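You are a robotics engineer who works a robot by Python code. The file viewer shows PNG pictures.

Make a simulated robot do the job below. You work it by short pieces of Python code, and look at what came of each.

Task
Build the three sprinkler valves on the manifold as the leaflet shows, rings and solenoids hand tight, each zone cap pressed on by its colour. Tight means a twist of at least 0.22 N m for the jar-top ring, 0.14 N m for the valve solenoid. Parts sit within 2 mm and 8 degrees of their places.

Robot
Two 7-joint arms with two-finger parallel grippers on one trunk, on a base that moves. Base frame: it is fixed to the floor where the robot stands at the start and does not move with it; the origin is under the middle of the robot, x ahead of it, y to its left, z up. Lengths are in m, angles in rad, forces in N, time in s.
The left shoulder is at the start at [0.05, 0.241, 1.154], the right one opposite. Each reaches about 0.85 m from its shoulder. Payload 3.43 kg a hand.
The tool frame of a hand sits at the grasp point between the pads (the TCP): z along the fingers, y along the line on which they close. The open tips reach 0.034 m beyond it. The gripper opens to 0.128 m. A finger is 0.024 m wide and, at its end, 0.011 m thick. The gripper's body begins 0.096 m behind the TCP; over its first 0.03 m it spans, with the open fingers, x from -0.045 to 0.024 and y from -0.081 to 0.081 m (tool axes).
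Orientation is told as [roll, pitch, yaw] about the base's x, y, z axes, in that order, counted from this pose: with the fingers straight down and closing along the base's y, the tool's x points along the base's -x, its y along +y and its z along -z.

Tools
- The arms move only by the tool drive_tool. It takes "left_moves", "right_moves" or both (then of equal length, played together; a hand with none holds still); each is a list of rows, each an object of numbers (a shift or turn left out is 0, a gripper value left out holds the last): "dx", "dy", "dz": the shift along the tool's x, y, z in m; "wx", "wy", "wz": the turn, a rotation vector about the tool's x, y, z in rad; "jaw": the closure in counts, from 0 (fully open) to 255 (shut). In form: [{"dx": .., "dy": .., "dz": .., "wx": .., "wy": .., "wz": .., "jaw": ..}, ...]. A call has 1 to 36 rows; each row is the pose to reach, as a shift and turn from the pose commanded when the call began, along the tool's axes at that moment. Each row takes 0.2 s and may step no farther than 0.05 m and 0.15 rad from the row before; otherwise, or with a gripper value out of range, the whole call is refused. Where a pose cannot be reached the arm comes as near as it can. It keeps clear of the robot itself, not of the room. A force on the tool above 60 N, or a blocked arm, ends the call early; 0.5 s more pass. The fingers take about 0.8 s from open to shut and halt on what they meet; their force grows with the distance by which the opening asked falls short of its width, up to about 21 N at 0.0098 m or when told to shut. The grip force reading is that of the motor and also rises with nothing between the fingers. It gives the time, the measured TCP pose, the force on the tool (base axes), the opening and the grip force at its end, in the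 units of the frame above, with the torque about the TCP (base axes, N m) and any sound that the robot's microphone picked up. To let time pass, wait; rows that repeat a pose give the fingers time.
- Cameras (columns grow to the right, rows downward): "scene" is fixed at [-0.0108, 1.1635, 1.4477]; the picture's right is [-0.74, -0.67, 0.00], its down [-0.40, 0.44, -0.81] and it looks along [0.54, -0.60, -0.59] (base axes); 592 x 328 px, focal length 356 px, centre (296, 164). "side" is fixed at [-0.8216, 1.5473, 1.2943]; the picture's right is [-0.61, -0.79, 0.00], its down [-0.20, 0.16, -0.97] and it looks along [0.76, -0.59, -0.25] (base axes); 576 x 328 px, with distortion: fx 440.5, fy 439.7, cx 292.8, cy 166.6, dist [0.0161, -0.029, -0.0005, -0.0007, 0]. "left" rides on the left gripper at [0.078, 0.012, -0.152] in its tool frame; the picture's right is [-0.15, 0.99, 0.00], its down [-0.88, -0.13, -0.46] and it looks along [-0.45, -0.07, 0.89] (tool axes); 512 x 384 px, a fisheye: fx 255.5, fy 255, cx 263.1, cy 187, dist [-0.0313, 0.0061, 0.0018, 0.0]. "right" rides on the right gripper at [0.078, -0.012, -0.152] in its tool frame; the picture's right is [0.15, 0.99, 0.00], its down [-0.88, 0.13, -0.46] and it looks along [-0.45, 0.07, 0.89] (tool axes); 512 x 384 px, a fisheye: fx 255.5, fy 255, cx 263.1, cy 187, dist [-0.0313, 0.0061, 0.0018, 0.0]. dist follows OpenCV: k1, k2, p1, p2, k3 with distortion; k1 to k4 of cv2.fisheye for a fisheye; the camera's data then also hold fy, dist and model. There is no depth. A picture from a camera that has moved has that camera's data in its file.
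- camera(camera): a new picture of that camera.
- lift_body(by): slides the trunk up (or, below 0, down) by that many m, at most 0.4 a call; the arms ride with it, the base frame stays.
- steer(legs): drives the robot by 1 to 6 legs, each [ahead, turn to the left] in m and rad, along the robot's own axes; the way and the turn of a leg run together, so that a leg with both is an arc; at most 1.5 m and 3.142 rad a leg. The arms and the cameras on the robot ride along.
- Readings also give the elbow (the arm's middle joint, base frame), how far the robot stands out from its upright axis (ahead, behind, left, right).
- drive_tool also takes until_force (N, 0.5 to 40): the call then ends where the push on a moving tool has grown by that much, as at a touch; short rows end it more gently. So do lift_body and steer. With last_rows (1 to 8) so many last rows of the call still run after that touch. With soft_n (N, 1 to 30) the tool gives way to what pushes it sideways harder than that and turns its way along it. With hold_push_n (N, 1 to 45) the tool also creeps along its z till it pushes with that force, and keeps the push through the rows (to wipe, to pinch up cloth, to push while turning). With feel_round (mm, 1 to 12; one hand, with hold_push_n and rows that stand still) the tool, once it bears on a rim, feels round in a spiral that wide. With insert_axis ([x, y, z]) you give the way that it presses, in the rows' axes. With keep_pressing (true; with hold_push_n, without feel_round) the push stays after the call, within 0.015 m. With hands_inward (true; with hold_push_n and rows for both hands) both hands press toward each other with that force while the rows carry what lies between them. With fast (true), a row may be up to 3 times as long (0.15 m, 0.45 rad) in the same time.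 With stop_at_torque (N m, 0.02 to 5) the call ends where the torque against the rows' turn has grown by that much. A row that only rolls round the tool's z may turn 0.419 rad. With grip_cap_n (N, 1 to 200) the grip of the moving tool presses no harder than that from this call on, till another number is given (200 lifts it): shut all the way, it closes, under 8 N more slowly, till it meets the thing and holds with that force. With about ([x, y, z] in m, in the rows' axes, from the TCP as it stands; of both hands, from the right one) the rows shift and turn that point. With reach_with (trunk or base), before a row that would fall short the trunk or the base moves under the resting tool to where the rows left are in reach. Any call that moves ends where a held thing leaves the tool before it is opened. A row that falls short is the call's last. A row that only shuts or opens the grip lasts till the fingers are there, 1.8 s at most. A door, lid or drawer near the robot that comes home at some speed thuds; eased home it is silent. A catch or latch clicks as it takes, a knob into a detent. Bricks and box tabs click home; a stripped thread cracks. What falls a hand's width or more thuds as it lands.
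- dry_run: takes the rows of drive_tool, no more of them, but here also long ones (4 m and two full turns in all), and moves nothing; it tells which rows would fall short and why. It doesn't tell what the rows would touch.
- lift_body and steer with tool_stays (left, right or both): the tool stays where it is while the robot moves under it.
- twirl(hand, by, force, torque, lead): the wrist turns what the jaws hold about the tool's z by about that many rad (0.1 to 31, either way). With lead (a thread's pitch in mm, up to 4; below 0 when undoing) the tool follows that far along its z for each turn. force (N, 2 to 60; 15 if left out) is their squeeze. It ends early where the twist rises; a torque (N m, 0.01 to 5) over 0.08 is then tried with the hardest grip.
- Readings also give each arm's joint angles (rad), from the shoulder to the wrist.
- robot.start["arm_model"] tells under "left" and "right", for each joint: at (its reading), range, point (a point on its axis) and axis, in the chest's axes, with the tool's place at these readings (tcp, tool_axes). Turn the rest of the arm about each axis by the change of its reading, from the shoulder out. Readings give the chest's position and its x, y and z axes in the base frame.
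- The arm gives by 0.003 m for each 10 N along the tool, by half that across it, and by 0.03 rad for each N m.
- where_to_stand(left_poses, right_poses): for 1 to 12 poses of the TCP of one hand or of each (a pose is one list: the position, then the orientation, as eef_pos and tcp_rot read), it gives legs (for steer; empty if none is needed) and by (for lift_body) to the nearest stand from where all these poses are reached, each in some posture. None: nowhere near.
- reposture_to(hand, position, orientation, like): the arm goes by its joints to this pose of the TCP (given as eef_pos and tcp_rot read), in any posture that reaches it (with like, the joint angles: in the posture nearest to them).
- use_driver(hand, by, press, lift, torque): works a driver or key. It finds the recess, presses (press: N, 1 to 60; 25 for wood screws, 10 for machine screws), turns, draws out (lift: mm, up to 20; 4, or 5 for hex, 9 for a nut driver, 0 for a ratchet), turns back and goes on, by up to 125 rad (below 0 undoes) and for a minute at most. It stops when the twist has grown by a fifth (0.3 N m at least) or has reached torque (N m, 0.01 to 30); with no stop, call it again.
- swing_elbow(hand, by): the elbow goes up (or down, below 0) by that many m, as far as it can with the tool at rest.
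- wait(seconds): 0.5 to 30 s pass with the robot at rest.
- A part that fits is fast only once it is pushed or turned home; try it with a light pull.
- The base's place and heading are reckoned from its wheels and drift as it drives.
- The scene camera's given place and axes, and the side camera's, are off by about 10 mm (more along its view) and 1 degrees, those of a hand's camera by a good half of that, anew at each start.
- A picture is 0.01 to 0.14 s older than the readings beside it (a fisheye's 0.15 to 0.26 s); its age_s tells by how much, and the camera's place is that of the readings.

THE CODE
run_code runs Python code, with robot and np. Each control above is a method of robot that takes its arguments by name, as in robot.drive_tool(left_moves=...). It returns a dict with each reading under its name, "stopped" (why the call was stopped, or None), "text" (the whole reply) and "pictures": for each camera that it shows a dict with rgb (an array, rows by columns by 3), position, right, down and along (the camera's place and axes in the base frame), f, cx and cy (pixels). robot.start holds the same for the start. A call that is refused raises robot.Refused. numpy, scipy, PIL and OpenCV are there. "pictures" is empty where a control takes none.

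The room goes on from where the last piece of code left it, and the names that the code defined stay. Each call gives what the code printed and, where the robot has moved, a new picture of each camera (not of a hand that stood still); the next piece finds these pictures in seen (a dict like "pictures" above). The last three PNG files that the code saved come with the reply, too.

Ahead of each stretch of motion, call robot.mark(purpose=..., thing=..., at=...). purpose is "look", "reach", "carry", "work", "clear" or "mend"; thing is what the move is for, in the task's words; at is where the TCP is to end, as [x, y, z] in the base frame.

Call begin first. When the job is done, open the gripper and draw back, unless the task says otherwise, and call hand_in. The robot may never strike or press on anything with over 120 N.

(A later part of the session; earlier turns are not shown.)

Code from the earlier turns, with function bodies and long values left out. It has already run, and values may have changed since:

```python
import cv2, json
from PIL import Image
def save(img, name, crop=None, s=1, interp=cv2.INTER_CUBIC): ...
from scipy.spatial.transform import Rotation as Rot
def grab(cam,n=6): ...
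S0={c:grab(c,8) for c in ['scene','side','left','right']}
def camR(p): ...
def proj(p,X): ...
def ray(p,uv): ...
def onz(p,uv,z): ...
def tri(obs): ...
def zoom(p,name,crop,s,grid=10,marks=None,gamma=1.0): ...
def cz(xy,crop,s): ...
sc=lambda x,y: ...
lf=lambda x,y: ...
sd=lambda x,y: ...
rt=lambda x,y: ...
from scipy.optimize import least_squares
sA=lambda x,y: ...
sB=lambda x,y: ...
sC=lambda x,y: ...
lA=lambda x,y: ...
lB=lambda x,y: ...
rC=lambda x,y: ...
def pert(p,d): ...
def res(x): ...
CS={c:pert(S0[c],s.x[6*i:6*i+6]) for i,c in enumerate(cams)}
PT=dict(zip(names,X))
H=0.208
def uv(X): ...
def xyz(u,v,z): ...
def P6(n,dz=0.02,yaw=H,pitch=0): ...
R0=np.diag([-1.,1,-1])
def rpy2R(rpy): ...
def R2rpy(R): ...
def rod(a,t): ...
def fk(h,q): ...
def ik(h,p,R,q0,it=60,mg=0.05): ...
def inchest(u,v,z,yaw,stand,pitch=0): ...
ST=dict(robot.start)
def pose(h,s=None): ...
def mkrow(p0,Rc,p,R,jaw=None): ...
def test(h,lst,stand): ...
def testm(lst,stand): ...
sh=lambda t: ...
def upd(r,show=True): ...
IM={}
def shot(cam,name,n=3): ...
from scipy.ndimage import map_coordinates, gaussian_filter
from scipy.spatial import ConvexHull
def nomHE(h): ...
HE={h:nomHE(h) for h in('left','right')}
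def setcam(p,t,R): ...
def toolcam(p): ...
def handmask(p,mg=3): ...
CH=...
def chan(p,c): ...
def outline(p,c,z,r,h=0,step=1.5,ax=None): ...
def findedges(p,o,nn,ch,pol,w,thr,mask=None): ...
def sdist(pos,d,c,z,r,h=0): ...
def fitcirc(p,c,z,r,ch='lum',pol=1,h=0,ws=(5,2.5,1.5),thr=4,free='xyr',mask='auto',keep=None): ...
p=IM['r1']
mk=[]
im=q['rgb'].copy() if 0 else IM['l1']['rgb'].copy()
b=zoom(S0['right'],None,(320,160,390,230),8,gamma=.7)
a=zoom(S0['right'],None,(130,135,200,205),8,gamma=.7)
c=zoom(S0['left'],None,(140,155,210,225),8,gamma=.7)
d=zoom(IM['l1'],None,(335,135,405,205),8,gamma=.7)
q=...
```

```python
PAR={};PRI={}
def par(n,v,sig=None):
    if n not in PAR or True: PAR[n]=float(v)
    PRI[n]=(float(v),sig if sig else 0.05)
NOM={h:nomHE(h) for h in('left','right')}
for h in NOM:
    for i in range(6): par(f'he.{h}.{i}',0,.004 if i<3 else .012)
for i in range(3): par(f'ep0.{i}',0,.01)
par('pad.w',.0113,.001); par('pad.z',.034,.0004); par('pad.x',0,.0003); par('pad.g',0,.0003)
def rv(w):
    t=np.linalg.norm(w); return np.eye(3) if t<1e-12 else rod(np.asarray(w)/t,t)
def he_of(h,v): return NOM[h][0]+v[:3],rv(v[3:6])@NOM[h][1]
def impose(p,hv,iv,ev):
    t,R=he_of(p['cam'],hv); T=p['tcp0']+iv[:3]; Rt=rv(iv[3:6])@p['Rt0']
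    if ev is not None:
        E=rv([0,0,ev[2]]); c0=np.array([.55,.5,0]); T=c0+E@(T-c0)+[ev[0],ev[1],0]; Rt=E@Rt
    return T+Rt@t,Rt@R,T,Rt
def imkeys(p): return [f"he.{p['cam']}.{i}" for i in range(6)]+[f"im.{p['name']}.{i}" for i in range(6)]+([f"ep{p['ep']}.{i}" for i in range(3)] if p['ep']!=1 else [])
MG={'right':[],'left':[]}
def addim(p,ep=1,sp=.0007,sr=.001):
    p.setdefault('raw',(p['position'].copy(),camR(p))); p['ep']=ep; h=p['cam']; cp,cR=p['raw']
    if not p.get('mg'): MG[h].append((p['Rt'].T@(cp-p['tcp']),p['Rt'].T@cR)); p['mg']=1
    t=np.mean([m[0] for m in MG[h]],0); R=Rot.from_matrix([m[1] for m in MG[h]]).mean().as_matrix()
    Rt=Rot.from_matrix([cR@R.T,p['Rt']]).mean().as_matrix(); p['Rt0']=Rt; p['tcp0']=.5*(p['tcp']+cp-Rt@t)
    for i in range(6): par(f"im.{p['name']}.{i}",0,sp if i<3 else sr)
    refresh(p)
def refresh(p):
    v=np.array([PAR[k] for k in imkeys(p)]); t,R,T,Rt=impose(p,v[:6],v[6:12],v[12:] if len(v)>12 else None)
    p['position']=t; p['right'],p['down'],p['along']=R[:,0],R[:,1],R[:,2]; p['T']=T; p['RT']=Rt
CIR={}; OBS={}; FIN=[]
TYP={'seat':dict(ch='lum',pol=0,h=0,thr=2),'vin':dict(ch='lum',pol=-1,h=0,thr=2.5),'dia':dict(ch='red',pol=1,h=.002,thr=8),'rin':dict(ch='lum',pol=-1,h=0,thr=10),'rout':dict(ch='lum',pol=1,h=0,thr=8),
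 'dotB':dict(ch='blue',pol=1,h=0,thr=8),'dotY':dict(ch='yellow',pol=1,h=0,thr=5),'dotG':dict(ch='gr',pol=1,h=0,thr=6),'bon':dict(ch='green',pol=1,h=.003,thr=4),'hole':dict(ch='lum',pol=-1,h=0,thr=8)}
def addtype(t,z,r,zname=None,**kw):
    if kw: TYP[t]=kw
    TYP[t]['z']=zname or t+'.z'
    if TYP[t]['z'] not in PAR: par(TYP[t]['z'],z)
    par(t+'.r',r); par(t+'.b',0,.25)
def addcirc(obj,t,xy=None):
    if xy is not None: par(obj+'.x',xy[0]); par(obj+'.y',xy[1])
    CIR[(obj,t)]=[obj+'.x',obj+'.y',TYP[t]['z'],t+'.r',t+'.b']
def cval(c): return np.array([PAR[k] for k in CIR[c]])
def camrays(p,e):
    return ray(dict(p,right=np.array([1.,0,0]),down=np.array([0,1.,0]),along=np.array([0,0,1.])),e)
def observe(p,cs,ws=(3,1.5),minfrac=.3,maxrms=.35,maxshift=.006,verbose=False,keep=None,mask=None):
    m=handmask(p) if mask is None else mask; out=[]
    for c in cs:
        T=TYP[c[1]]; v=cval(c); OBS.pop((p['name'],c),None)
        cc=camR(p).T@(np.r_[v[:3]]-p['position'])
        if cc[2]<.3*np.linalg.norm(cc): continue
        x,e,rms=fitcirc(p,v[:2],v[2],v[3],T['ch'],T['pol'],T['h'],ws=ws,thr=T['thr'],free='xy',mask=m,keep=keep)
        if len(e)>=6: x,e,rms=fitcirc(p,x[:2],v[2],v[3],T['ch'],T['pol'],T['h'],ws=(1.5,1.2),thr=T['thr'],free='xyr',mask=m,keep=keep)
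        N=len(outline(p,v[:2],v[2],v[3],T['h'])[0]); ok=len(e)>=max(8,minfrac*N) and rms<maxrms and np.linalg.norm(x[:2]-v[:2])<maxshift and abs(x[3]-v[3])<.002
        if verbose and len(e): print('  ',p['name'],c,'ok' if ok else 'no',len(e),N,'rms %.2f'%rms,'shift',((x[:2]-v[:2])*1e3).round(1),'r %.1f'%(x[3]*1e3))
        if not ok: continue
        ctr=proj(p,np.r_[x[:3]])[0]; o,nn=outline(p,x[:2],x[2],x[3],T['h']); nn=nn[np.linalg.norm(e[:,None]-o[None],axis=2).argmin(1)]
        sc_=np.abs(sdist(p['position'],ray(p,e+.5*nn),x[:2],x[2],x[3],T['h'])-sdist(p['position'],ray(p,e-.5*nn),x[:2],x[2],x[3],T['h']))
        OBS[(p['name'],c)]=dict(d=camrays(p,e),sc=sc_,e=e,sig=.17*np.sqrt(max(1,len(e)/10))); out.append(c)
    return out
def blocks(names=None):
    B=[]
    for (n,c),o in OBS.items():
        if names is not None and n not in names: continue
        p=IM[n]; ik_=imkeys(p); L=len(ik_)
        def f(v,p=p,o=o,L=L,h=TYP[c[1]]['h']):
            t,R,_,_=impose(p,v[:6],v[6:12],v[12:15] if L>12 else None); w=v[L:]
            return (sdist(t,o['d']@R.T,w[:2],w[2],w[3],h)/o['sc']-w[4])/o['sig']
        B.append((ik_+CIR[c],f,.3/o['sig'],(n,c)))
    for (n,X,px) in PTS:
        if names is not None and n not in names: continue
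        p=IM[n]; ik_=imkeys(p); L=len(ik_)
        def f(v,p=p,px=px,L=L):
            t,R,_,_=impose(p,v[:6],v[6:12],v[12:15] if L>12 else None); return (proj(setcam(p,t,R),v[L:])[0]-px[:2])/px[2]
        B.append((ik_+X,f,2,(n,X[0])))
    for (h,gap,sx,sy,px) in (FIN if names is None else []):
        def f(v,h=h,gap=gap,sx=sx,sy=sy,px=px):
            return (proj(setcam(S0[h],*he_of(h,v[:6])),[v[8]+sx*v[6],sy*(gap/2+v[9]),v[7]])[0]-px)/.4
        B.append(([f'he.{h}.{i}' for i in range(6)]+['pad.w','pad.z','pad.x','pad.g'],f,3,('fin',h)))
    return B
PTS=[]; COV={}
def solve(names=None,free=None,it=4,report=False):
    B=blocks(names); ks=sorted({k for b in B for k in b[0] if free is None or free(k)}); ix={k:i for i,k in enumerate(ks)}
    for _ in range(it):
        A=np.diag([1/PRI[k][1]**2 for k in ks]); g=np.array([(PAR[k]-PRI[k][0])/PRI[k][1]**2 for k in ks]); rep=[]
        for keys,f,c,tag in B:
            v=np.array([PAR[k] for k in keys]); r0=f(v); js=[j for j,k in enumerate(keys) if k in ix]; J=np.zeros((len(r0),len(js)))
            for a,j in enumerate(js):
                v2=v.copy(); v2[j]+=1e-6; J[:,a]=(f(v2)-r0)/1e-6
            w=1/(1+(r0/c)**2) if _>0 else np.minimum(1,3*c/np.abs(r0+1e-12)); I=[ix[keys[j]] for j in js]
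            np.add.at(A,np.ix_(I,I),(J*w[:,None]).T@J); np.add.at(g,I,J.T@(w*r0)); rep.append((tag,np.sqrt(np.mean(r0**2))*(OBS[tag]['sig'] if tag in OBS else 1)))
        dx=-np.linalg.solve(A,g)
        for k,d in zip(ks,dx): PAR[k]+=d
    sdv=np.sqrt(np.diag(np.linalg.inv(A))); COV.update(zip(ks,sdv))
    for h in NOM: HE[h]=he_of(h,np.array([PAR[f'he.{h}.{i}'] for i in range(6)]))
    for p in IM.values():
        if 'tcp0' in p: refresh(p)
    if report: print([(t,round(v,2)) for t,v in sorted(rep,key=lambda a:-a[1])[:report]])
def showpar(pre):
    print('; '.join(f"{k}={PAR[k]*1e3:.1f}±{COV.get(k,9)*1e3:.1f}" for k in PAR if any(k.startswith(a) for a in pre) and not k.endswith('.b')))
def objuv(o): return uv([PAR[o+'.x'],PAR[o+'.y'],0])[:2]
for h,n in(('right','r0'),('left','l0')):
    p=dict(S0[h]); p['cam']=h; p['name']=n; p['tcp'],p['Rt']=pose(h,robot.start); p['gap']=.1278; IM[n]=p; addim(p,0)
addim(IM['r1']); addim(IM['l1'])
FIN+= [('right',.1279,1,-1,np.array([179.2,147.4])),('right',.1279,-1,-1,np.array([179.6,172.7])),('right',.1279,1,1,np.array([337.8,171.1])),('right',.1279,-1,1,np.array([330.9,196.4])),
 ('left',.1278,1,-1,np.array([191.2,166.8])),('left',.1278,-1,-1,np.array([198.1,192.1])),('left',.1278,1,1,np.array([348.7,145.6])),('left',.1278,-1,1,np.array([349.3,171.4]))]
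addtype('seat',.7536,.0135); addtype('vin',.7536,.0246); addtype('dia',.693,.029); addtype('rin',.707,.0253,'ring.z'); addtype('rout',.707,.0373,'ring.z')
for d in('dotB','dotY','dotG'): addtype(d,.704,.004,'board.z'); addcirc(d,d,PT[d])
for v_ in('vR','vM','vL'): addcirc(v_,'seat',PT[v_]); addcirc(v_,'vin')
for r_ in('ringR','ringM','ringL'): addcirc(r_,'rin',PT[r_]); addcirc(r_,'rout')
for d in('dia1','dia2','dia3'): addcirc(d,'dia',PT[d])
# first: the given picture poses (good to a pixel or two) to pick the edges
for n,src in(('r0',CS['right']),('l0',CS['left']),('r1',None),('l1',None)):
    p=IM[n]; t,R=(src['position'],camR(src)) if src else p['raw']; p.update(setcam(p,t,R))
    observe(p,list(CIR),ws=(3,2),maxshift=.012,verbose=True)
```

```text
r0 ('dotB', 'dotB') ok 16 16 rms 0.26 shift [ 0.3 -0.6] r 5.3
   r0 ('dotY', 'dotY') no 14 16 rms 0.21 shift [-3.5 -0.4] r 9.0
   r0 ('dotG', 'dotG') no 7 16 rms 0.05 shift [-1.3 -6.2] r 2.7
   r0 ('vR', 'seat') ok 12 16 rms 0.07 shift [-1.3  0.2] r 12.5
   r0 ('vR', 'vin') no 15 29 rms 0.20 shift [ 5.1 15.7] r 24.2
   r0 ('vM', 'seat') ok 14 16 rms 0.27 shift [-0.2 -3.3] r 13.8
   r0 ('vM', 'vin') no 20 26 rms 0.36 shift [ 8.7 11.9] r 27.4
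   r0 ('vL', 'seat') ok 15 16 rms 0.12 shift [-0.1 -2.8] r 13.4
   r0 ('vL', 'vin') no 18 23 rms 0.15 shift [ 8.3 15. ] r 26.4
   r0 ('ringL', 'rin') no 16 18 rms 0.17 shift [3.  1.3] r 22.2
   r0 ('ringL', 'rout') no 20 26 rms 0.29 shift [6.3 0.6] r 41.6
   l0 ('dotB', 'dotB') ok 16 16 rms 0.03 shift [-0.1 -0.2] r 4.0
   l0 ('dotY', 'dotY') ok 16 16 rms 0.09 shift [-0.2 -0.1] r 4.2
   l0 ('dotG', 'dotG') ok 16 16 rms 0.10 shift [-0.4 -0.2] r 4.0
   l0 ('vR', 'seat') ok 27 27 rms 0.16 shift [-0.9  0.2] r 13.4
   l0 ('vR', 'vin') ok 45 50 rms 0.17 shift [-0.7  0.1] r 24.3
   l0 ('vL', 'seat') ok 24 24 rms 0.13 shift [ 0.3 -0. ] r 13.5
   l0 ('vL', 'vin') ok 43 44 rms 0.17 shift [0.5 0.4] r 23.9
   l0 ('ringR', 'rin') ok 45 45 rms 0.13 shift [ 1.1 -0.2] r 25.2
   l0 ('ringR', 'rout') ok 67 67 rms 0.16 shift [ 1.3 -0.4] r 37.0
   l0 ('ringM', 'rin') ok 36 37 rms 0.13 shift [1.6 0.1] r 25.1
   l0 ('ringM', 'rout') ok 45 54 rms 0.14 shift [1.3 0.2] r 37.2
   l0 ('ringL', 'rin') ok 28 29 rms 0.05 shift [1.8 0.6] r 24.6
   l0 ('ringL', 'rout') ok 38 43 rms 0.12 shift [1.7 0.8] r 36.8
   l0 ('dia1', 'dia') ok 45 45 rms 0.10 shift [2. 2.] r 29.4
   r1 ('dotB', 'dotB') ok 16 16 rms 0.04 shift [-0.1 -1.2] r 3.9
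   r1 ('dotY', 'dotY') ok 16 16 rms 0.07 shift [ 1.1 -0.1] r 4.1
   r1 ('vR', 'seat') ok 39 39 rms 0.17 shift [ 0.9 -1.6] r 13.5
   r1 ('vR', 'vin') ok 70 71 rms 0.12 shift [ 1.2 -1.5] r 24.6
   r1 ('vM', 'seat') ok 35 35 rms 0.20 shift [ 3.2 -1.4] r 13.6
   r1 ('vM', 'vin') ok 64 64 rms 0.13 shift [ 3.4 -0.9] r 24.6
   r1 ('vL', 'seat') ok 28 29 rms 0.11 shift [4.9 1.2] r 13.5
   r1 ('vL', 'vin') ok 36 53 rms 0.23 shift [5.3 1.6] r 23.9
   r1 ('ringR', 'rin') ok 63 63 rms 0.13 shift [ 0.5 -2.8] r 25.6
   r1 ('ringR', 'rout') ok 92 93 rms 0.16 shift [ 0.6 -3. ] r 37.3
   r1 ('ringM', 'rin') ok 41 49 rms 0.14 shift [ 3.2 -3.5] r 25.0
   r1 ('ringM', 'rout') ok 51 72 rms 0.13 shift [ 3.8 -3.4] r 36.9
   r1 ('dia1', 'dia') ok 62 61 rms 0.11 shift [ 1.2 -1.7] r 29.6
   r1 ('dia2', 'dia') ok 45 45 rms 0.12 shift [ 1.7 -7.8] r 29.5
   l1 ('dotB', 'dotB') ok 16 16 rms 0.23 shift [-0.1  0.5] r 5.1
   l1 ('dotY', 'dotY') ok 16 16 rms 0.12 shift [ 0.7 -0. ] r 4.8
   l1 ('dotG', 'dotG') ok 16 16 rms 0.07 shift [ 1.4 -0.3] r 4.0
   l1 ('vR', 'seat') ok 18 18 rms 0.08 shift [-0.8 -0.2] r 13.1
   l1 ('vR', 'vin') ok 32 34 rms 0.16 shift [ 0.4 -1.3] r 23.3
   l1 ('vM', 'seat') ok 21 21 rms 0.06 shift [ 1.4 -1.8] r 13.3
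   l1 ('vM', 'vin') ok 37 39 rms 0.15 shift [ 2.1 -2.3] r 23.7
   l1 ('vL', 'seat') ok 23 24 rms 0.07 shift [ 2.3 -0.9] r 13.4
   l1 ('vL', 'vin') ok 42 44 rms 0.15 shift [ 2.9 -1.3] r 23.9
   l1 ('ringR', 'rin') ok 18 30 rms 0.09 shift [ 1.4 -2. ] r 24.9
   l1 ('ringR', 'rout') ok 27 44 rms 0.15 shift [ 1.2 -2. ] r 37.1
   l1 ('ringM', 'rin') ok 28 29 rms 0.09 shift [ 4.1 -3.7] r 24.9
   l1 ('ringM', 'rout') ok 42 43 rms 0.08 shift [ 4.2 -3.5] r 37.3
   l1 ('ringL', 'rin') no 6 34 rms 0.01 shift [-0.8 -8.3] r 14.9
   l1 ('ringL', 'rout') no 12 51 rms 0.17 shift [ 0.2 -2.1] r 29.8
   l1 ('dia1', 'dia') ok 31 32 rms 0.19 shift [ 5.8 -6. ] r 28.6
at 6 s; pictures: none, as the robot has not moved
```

```python
for k in [k for k in OBS if k[0]=='r0']: del OBS[k]
solve(it=5,report=5)
for n in('r0','l0','r1','l1'): print(n,len(observe(IM[n],list(CIR),ws=(2,1.3))))
solve(it=5,report=8)
showpar(['he','ep','pad','seat','vin','dia.','ring.','rin.','rout','board'])
for o in['vR','vM','vL','dia1','dia2','ringR','ringM','ringL','dotB','dotY','dotG']: print(o,objuv(o),COV.get(o+'.x'))
from scipy.spatial.transform import Slerp
def Rpsi(psi,pitch=0): return rpy2R([0,pitch,psi+H])
CMD={}
for h in('left','right'):
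    t,R=pose(h); CMD[h]=[IM[h[0]+'1']['tcp0'].copy(),rpy2R([0,0,R2rpy(R)[2]])]
JAW={'left':0,'right':0}
def g2j(g): return float(np.clip(255*(1-g/.128),0,255))
def path(h,wps,v=.19,w=.62,rnd=.04,amin=2):
    """wps: list of (pos, psi or (psi,pitch) or None, gap or None). One smooth path with rounded corners."""
    p0,Rc=CMD[h]; e=R2rpy(Rc); a0=np.array([ANG[h],e[1],e[0]]); K=[np.r_[p0,a0,JAW[h]]]
    for p,a,g in wps:
        k=K[-1].copy(); k[:3]=p
        if a is not None: k[3:6]=list(np.atleast_1d(a))+[0]*(3-len(np.atleast_1d(a)))
        if g is not None: k[6]=g2j(g)
        K.append(k)
    K=np.array(K); D=np.diff(K,axis=0); T=np.maximum.reduce([np.linalg.norm(D[:,:3],axis=1)/v,np.linalg.norm(D[:,3:6],axis=1)/w,np.full(len(D),1e-3)]); T=np.r_[0,np.cumsum(T)]
    n=max(amin,int(np.ceil(T[-1]/.2))+1); tt=np.linspace(0,T[-1],2001); F=np.stack([np.interp(tt,T,K[:,j]) for j in range(7)],1)
    m=int(min(900,rnd/v/T[-1]*2000))
    if m>1 and len(K)>2:
        Fp=np.vstack([2*F[0]-F[m:0:-1],F,2*F[-1]-F[-2:-m-2:-1]]); ker=np.ones(2*m+1)/(2*m+1); F=np.stack([np.convolve(Fp[:,j],ker,'valid') for j in range(7)],1)
    st_=np.ones(n); st_[0]=.55; st_[-1]=.45
    s=np.cumsum(st_)/st_.sum(); G=F[np.round(s*2000).astype(int)]; G[-1]=K[-1]
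    rows=[mkrow(p0,Rc,g[:3],rpy2R([g[5],g[4],g[3]+H]),g[6]) for g in G]
    return rows,G
ANG={h:R2rpy(CMD[h][1])[2]-H for h in CMD}
def brief(r,h):
    t,R=pose(h); e=R2rpy(R)
    print(f"t={r['t']} {h} uvz={uv(t)} cmd-err={(t-CMD[h][0])*1e3} psi={e[2]-H:.3f} rp={e[:2]} F={r[h+'_force']} Tq={r[h+'_torque']} gap={r[h+'_finger_gap']} gf={r[h+'_grasp_force']} elbow={uv(r[h+'_elbow'])} q={r[h+'_joint angles']} chest z={r['chest position'][2]} stopped={r['stopped']}")
    ex=[l for l in r['text'].split('\n') if not l.startswith(('t:','left_','right_','trunk tr','robot x','stands','chest'))]
    if ex: print('   ',ex)
def go(h,wps,dry=False,check=True,nojaw=False,**kw):
    pk={k:kw.pop(k) for k in('v','w','rnd','amin') if k in kw}; rows,G=path(h,wps,**pk)
    if nojaw or all(w[2] is None for w in wps):
        for r in rows: r.pop('jaw')
    if len(rows)>36: raise Exception('too long %d'%len(rows))
    if dry or check:
        t=robot.dry_run(**{h+'_moves':rows})['text']
        if dry: print(len(rows),t); return G
        if 'every row' not in t: raise Exception(t)
    r=upd(robot.drive_tool(**{h+'_moves':rows},**kw),False); g=G[-1]
    CMD[h]=[g[:3].copy(),rpy2R([g[5],g[4],g[3]+H])]; ANG[h]=g[3]; JAW[h]=g[6]; brief(r,h)
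    if r['stopped']: CMD[h][0]=pose(h)[0]
    return r
def P2(o,z): return np.array([PAR[o+'.x'],PAR[o+'.y'],z])
G=go('right',[(P2('dia1',.80),.9,.03)],dry=True); print(G.round(3))
```

```text
[(('fin', 'right'), np.float64(1.92)), (('fin', 'right'), np.float64(1.83)), (('fin', 'left'), np.float64(0.88)), (('fin', 'right'), np.float64(0.78)), (('fin', 'right'), np.float64(0.64))]
r0 3
l0 15
r1 14
l1 13
[(('fin', 'right'), np.float64(2.0)), (('fin', 'right'), np.float64(2.0)), (('fin', 'left'), np.float64(0.93)), (('fin', 'right'), np.float64(0.77)), (('fin', 'right'), np.float64(0.71)), (('fin', 'left'), np.float64(0.62)), (('l1', ('dia1', 'dia')), np.float64(0.32)), (('r0', ('vM', 'seat')), np.float64(0.31))]
he.left.0=0.5±0.6; he.left.1=-7.3±0.3; he.left.2=-0.5±1.0; he.left.3=-2.5±1.1; he.left.4=8.9±1.5; he.left.5=-7.4±1.6; he.right.0=3.7±0.6; he.right.1=4.2±0.4; he.right.2=2.4±1.0; he.right.3=4.6±1.3; he.right.4=-1.7±1.8; he.right.5=-4.4±1.5; ep0.0=3.8±1.0; ep0.1=1.4±1.1; ep0.2=-5.3±1.5; pad.w=11.5±0.1; pad.z=34.0±0.4; pad.x=-0.0±0.3; pad.g=-0.0±0.3; seat.z=758.6±1.2; seat.r=13.2±0.1; vin.z=759.6±1.2; vin.r=24.7±0.2; dia.z=706.5±1.5; dia.r=28.6±0.3; ring.z=714.6±1.4; rin.r=25.1±0.2; rout.r=36.1±0.2; board.z=709.7±1.3
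vR [0.6386 0.3665] 0.00084271520705201
vM [0.639  0.4839] 0.0007937339020592429
vL [0.6395 0.6016] 0.0007782441315653129
dia1 [0.7634 0.2542] 0.0012133465654982649
dia2 [0.8455 0.0182] 0.0016901265833668827
ringR [0.6309 0.2445] 0.0009501128128277626
ringM [0.8326 0.4061] 0.0011828884218626713
ringL [0.848  0.8065] 0.0012439409706728603
dotB [0.5601 0.3438] 0.0008370680024409103
dotY [0.5601 0.4614] 0.0007789760896594409
dotG [0.5607 0.5789] 0.0007509897169156386
8 every row is in reach
[[  0.523   0.508   0.937   0.616   0.      0.     15.326]
 [  0.55    0.492   0.916   0.66    0.      0.     43.244]
 [  0.576   0.477   0.895   0.704   0.      0.     71.163]
 [  0.603   0.461   0.874   0.748   0.      0.     98.984]
 [  0.629   0.445   0.852   0.792   0.      0.    126.902]
 [  0.656   0.429   0.831   0.836   0.      0.    154.821]
 [  0.682   0.413   0.81    0.88    0.      0.    182.642]
 [  0.694   0.406   0.8     0.9     0.      0.    195.234]]
at 6 s; pictures: scene, side
```

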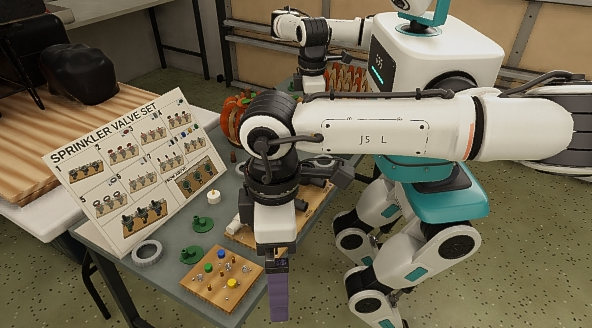

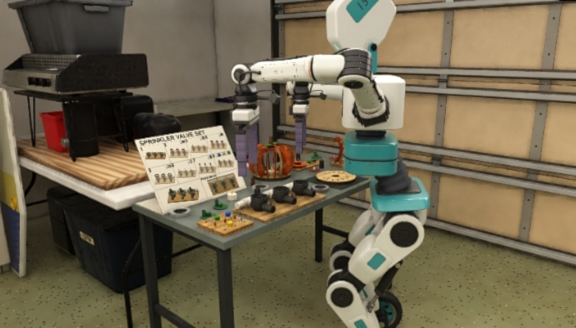

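```python
robot.mark(purpose='reach',thing='diaphragm',at=list(P2('dia1',.742)))
r=go('right',[(P2('dia1',.80),.3,.03)])
print(r['pictures'].keys())
def look(h,name,cs=None,n=3,verbose=False,**kw):
    p=shot(h,name,n); addim(p); p['cmd']=(CMD[h][0].copy(),CMD[h][1].copy())
    cs=list(CIR) if cs is None else cs
    ok=observe(p,cs,ws=(5,2.5),maxshift=.008,verbose=verbose,**kw)
    return p
p=look('right','r2',verbose=True)
zoom(p,'a.png',(200,100,330,230),8)
```

```text
t=8.3 right uvz=[0.7653 0.2547 0.7974] cmd-err=[ 1.7566  0.8304 -2.6   ] psi=0.304 rp=[0.001 0.004] F=[-0.2, -0.4, 0.7] Tq=[0.02, -0.02, -0.02] gap=0.0302 gf=0.0 elbow=[ 0.8035 -0.0446  1.0616] q=[1.333, 1.03, -1.557, 2.194, -1.778, 1.487, -1.679] chest z=1.1051 stopped=None
    ["right joints allow a turn about the tool's z of: [4.712, -1.222]"]
dict_keys([])
   r2 ('dotB', 'dotB') ok 16 16 rms 0.04 shift [ 1.9 -1.7] r 4.0
   r2 ('dotY', 'dotY') ok 16 16 rms 0.07 shift [ 1.7 -2.2] r 4.2
   r2 ('vR', 'seat') ok 53 53 rms 0.18 shift [ 1.7 -2. ] r 13.3
   r2 ('vR', 'vin') ok 96 99 rms 0.13 shift [ 1.6 -2. ] r 23.8
   r2 ('vM', 'seat') ok 36 36 rms 0.06 shift [ 1.3 -2.3] r 13.2
   r2 ('vM', 'vin') ok 53 68 rms 0.19 shift [ 1.3 -2.2] r 23.6
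   r2 ('vL', 'seat') no 3 27 rms 9.00 shift [0. 0.] r 13.2
   r2 ('vL', 'vin') no 7 50 rms 0.09 shift [5.8 1.1] r 17.9
   r2 ('ringR', 'rin') ok 92 111 rms 0.11 shift [ 2.  -1.4] r 25.0
   r2 ('ringR', 'rout') ok 111 159 rms 0.18 shift [ 1.8 -1.4] r 36.0
   r2 ('ringM', 'rin') ok 38 70 rms 0.09 shift [ 1.  -1.6] r 25.1
   r2 ('ringM', 'rout') ok 54 101 rms 0.14 shift [ 0.8 -1.5] r 36.1
   r2 ('ringL', 'rin') ok 30 32 rms 0.12 shift [-0.1 -0.9] r 23.6
   r2 ('ringL', 'rout') ok 38 46 rms 0.14 shift [ 1.5 -0.5] r 37.7
   r2 ('dia1', 'dia') ok 85 117 rms 0.11 shift [ 1.3 -1.4] r 28.5
   r2 ('dia2', 'dia') ok 76 77 rms 0.08 shift [ 1.6 -0.4] r 28.3
at 8 s; pictures: scene, right, side, a.png
```

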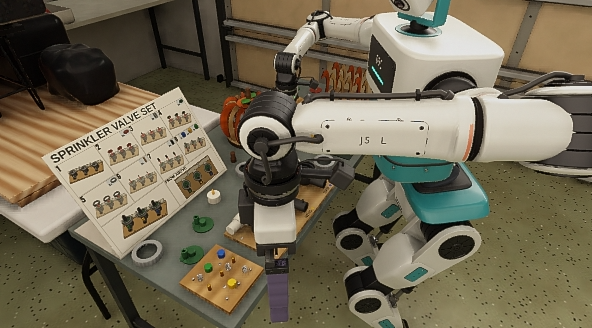

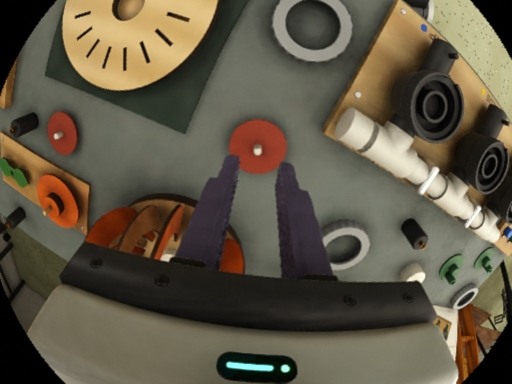

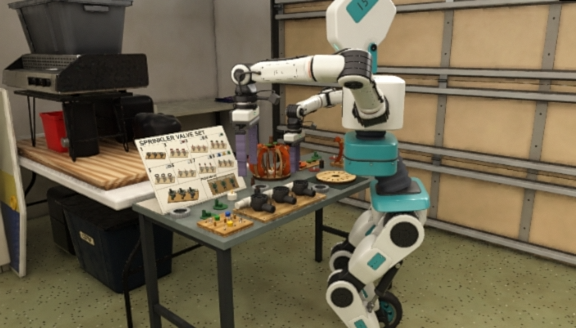

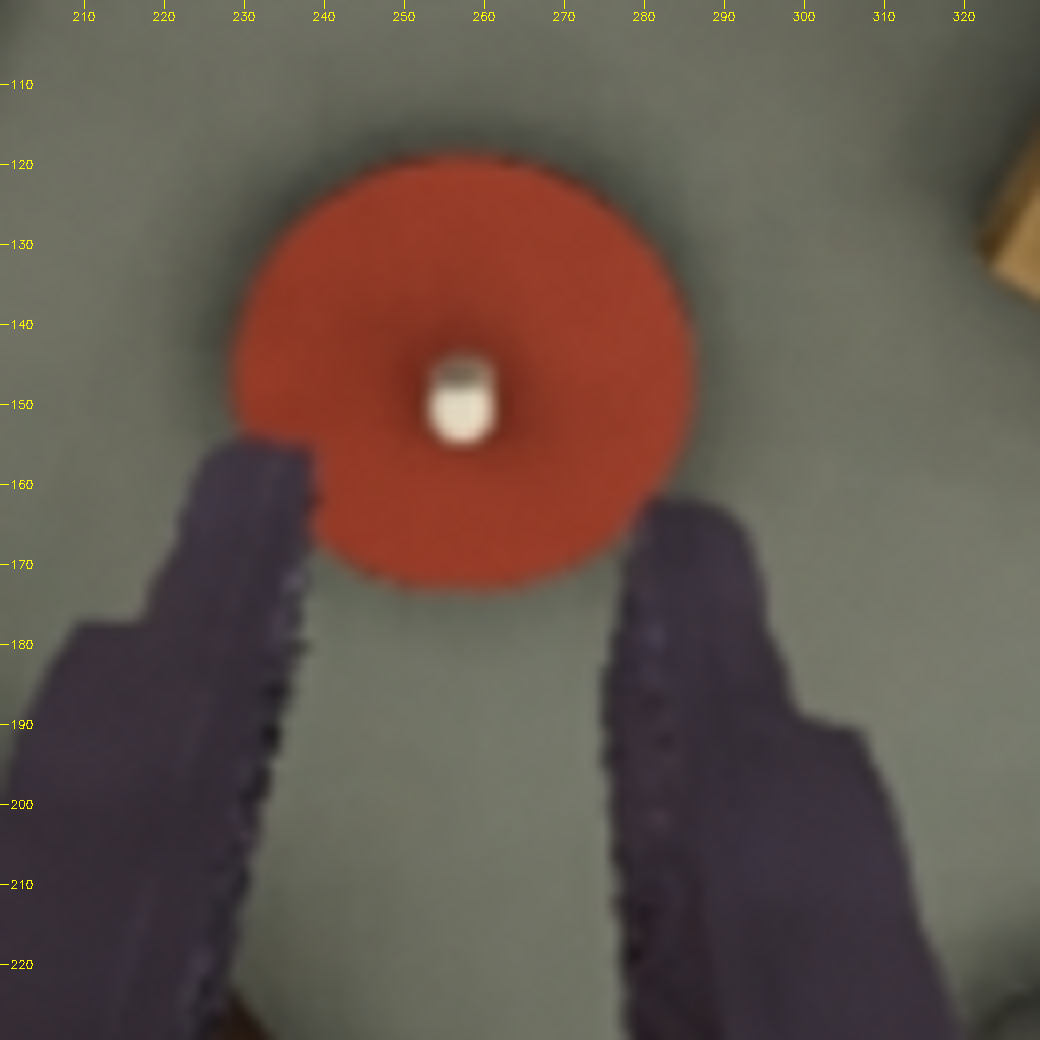

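```python
solve(it=4)
observe(p,list(CIR),ws=(2,1.3)); solve(it=4,report=6)
showpar(['he.r','ep','pad','seat','vin','dia.','ring.','rin.','rout','board','im.r'])
for o in['vR','vM','vL','dia1','dia2']: print(o,objuv(o))
print('TCP',uv(p['T']),'cmd',uv(CMD['right'][0]),'read',uv(p['tcp']))
x,e,rms=fitcirc(p,P2('dia1',0),PAR['dia.z']+.012,.004,'lum',1,0,ws=(2,1.3),free='zr',thr=10,keep=lambda e,nn:nn[:,1]>-.3); print('stem top',x,rms)
x2=onz(p,(257.2,150.6),PAR['dia.z']+.012); print(uv(x2))
zoom(p,'a.png',(380,20,512,210),6,gamma=.6)
zoom(p,'b.png',(390,210,500,320),9,gamma=.7)
zoom(p,'c.png',(0,100,100,240),8,gamma=.7)
```

```text
[(('fin', 'right'), np.float64(2.0)), (('fin', 'right'), np.float64(2.0)), (('fin', 'right'), np.float64(0.93)), (('fin', 'left'), np.float64(0.92)), (('fin', 'right'), np.float64(0.69)), (('fin', 'left'), np.float64(0.66))]
he.right.0=3.6±0.6; he.right.1=4.6±0.3; he.right.2=2.1±1.0; he.right.3=6.0±0.9; he.right.4=-0.0±1.1; he.right.5=-3.4±1.3; ep0.0=4.0±0.9; ep0.1=0.8±0.9; ep0.2=-5.3±1.3; pad.w=11.5±0.1; pad.z=34.0±0.4; pad.x=-0.0±0.3; pad.g=0.0±0.3; im.r0.0=-0.1±0.6; im.r0.1=-0.3±0.6; im.r0.2=0.0±0.6; im.r0.3=0.7±0.8; im.r0.4=0.2±1.0; im.r0.5=-0.4±0.9; im.r1.0=0.4±0.4; im.r1.1=0.2±0.5; im.r1.2=-0.1±0.4; im.r1.3=0.1±0.8; im.r1.4=-0.6±0.8; im.r1.5=0.7±0.7; seat.z=757.6±1.1; seat.r=13.3±0.1; vin.z=758.6±1.1; vin.r=24.5±0.1; dia.z=705.2±1.2; dia.r=28.9±0.1; ring.z=713.4±1.2; rin.r=25.5±0.1; rout.r=36.1±0.1; board.z=708.7±1.1; im.r2.0=-0.4±0.5; im.r2.1=0.2±0.5; im.r2.2=0.2±0.4; im.r2.3=-0.2±0.7; im.r2.4=0.1±0.8; im.r2.5=-0.9±0.7
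vR [0.6392 0.3657]
vM [0.6395 0.4834]
vL [0.64   0.6013]
dia1 [0.7644 0.2529]
dia2 [0.8473 0.0156]
TCP [0.7646 0.2549 0.7976] cmd [0.7634 0.2542 0.8   ] read [0.7653 0.2547 0.7974]
stem top [0.6957 0.4053 0.7162 0.0038] 0.19838246665154977
[0.7637 0.2527 0.7172]
at 8 s; pictures: a.png, b.png, c.png
```

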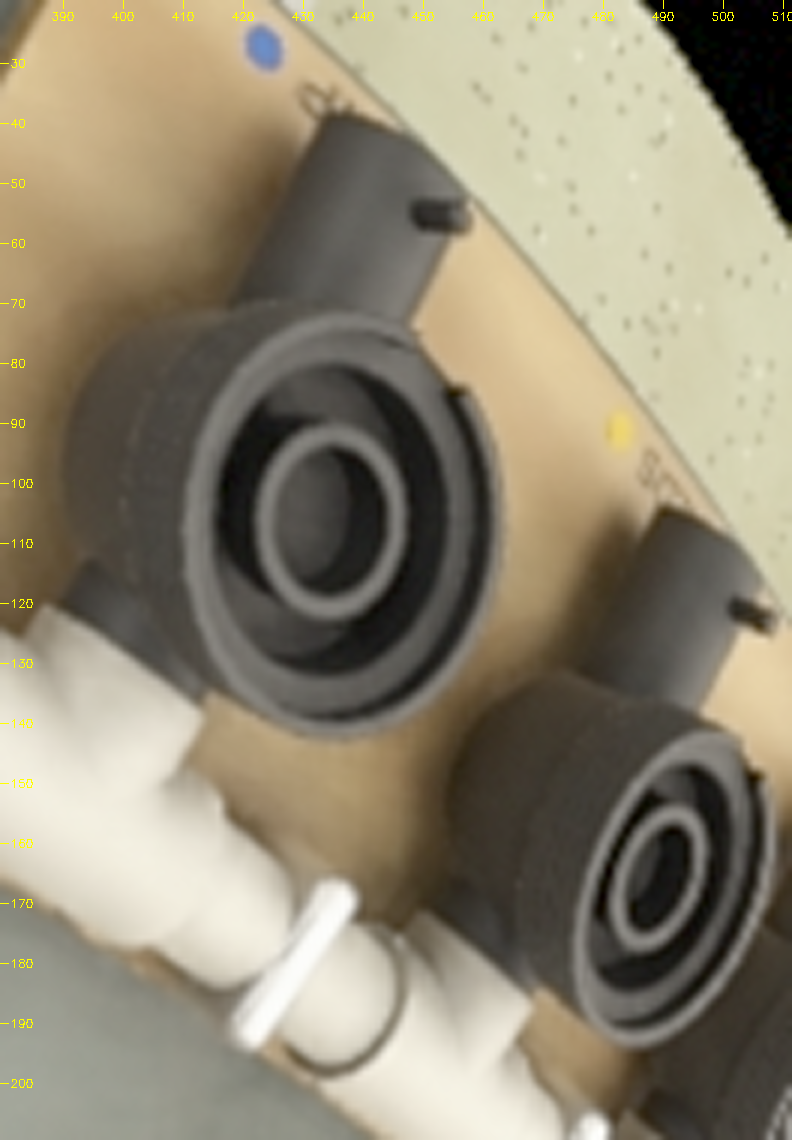

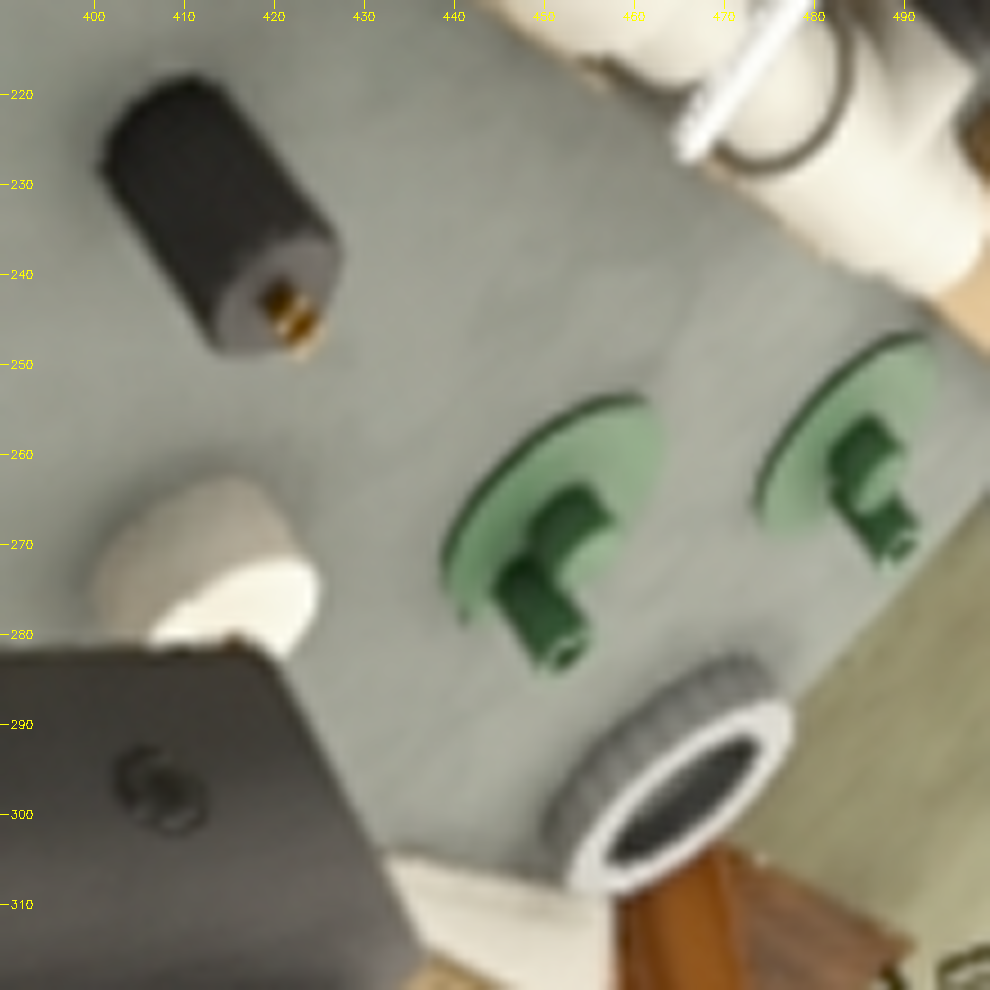

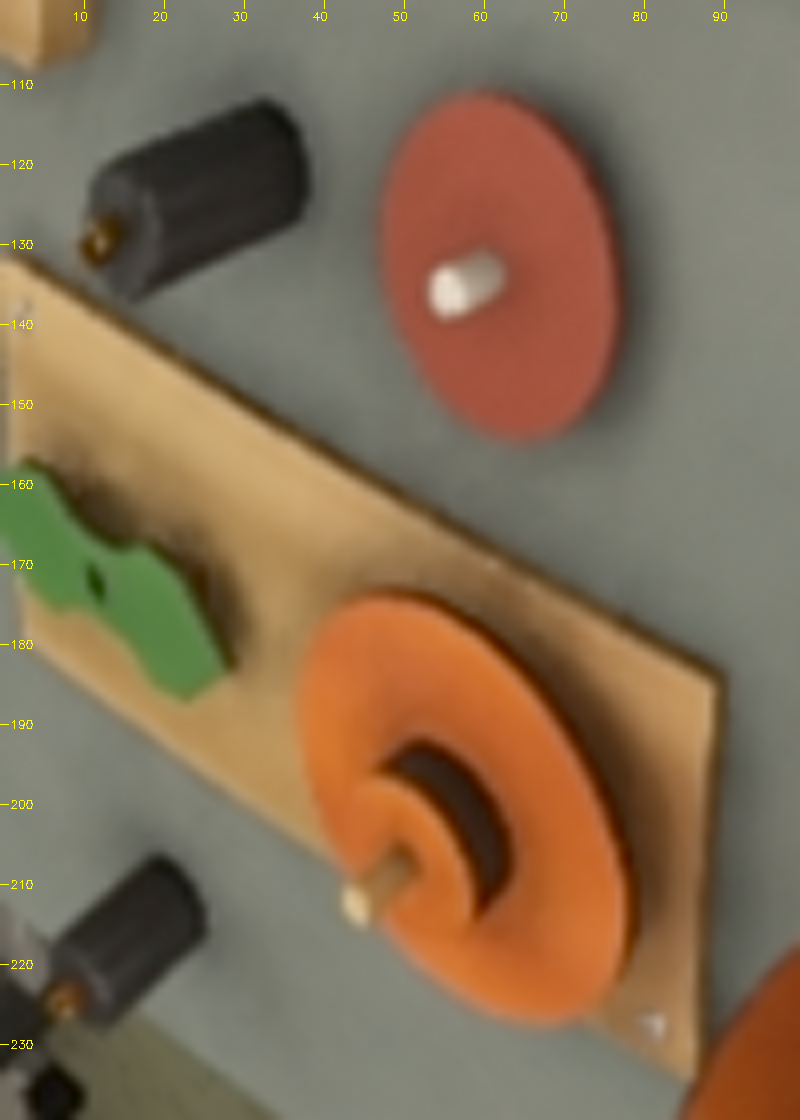

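```python
def fix(h,p): CMD[h][0]=p['T'].copy()
def jaw(h,g,n=1,**kw):
    j=255 if g is None else g2j(g); r=upd(robot.drive_tool(**{h+'_moves':[{'jaw':int(round(j))}]*n},**kw),False); JAW[h]=j; brief(r,h); return r
fix('right',p)
go('right',[(P2('dia1',.7412),.3,.018)],v=.09)
jaw('right',None)
p=look('right','r3',cs=[c for c in CIR if c[0]!='dia1'])
solve(it=3,report=4); print('TCP',uv(p['T']),'cmd',uv(CMD['right'][0]))
zoom(p,'a.png',(200,100,330,230),8,gamma=.8)
```

```text
t=10.1 right uvz=[0.7611 0.2526 0.7416] cmd-err=[-3.1589 -1.0047  0.4   ] psi=0.304 rp=[-0.001  0.001] F=[-0.4, -0.5, -0.4] Tq=[0.02, 0.02, 0.01] gap=0.0183 gf=0.2 elbow=[ 0.801  -0.0383  1.0422] q=[1.222, 1.005, -1.621, 2.138, -1.918, 1.388, -1.681] chest z=1.1051 stopped=None
    ["right joints allow a turn about the tool's z of: [4.712, -1.396]"]
t=10.7 right uvz=[0.7612 0.2523 0.7415] cmd-err=[-2.9589 -1.2047  0.3   ] psi=0.304 rp=[-0.001  0.001] F=[0.2, -0.4, -0.5] Tq=[0.01, -0.04, 0.0] gap=0.0063 gf=20.7 elbow=[ 0.801  -0.0383  1.0422] q=[1.222, 1.005, -1.621, 2.138, -1.918, 1.386, -1.681] chest z=1.1051 stopped=None
    ["right joints allow a turn about the tool's z of: [4.712, -1.396]"]
[(('fin', 'right'), np.float64(2.08)), (('fin', 'right'), np.float64(2.05)), (('fin', 'right'), np.float64(0.98)), (('fin', 'left'), np.float64(0.83))]
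TCP [0.7625 0.2523 0.7417] cmd [0.7644 0.2529 0.7412]
at 11 s; pictures: scene, right, side, a.png
```

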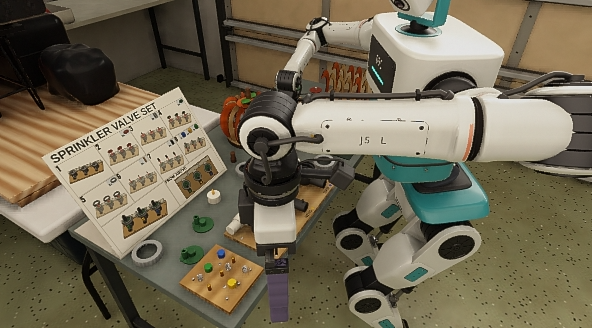

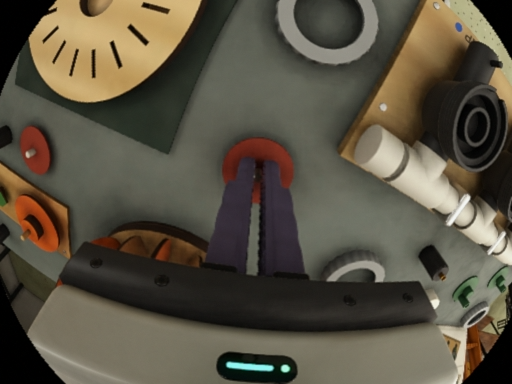

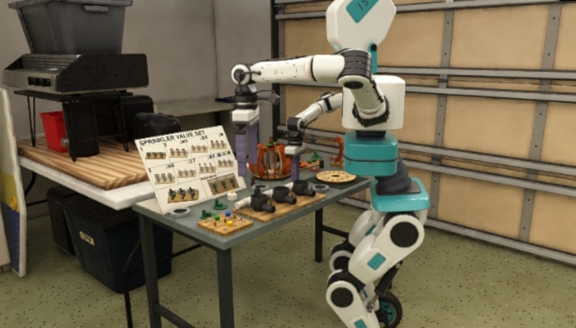

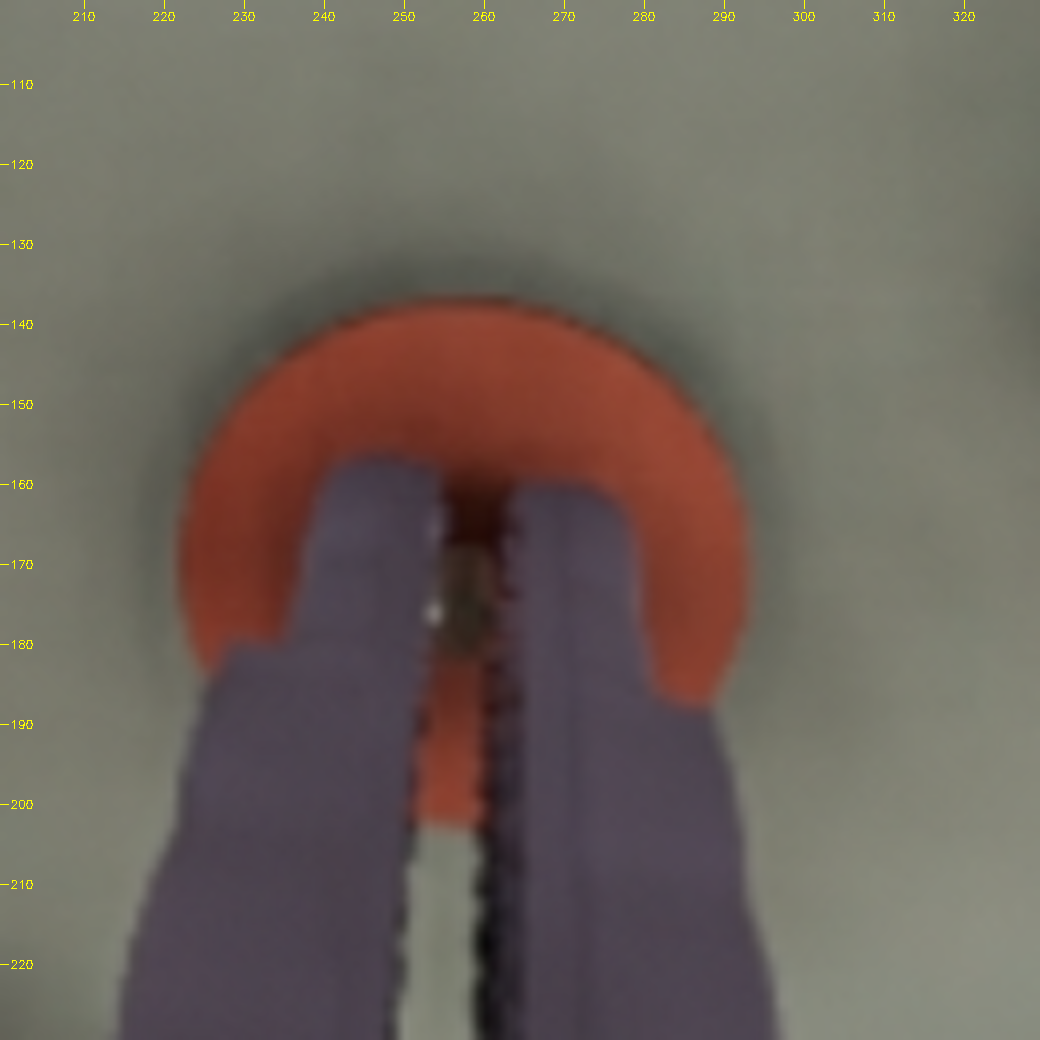

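```python
def handcam(p): t,R=HE[p['cam']]; return setcam(p,R0@t,R0@R)
def inhand(p,t,z,free='xy',c=(0,0),ws=(4,2,1.3),**kw):
    T=TYP[t]; x,e,rms=fitcirc(handcam(p),c,z,PAR[t+'.r'],T['ch'],T['pol'],T['h'],ws=ws,thr=T['thr'],free=free,mask=handmask(p,1),**kw); return x,e,rms
zh=PAR['dia.z']-p['T'][2]
print(zh,inhand(p,'dia',zh)[::2],inhand(p,'dia',zh,'xyz')[::2])
for k in [k for k in CIR if k[0]=='dia1']: 
    CIR_old=globals().setdefault('GONE',set()); CIR_old.add(k)
def live(): return [c for c in CIR if c not in GONE]
fix('right',p)
robot.mark(purpose='carry',thing='diaphragm',at=list(P2('vL',.796)))
a=P2('dia1',.835); b=P2('vL',.84)
go('right',[(a,.3,None),(b,1.0,None),(P2('vL',.818),1.0,None)],rnd=.025)
p=look('right','r4',cs=live(),verbose=True)
zoom(p,'a.png',(190,90,340,230),7,gamma=.7)
```

```text
-0.036564780921924056 (array([ 0.0018, -0.    , -0.0366,  0.0289]), 0.1139007705829609) (array([ 0.002 , -0.    , -0.0373,  0.0289]), 0.12033004882077059)
t=14.0 right uvz=[0.6404 0.5989 0.8194] cmd-err=[ 1.0381 -2.0667  1.4   ] psi=1.003 rp=[-0.001  0.001] F=[0.8, -0.6, -0.7] Tq=[0.01, 0.01, 0.0] gap=0.0063 gf=21.0 elbow=[0.7175 0.3088 1.0691] q=[1.459, -0.213, -1.578, 1.084, -1.677, 1.536, -2.25] chest z=1.1007 stopped=None
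    ["right joints allow a turn about the tool's z of: [5.236, -0.698]"]
   r4 ('dotG', 'dotG') ok 16 16 rms 0.05 shift [0.2 0. ] r 4.0
   r4 ('vM', 'seat') no 59 65 rms 0.35 shift [0.  0.5] r 13.3
   r4 ('vM', 'vin') ok 117 118 rms 0.10 shift [0.2 0.3] r 24.1
   r4 ('vL', 'vin') no 25 110 rms 0.35 shift [ 1.6 -4.9] r 23.5
   r4 ('ringM', 'rin') ok 65 67 rms 0.10 shift [0.4 0.7] r 25.0
   r4 ('ringM', 'rout') ok 93 95 rms 0.13 shift [0.5 0.7] r 36.2
at 14 s; pictures: scene, right, side, a.png
```

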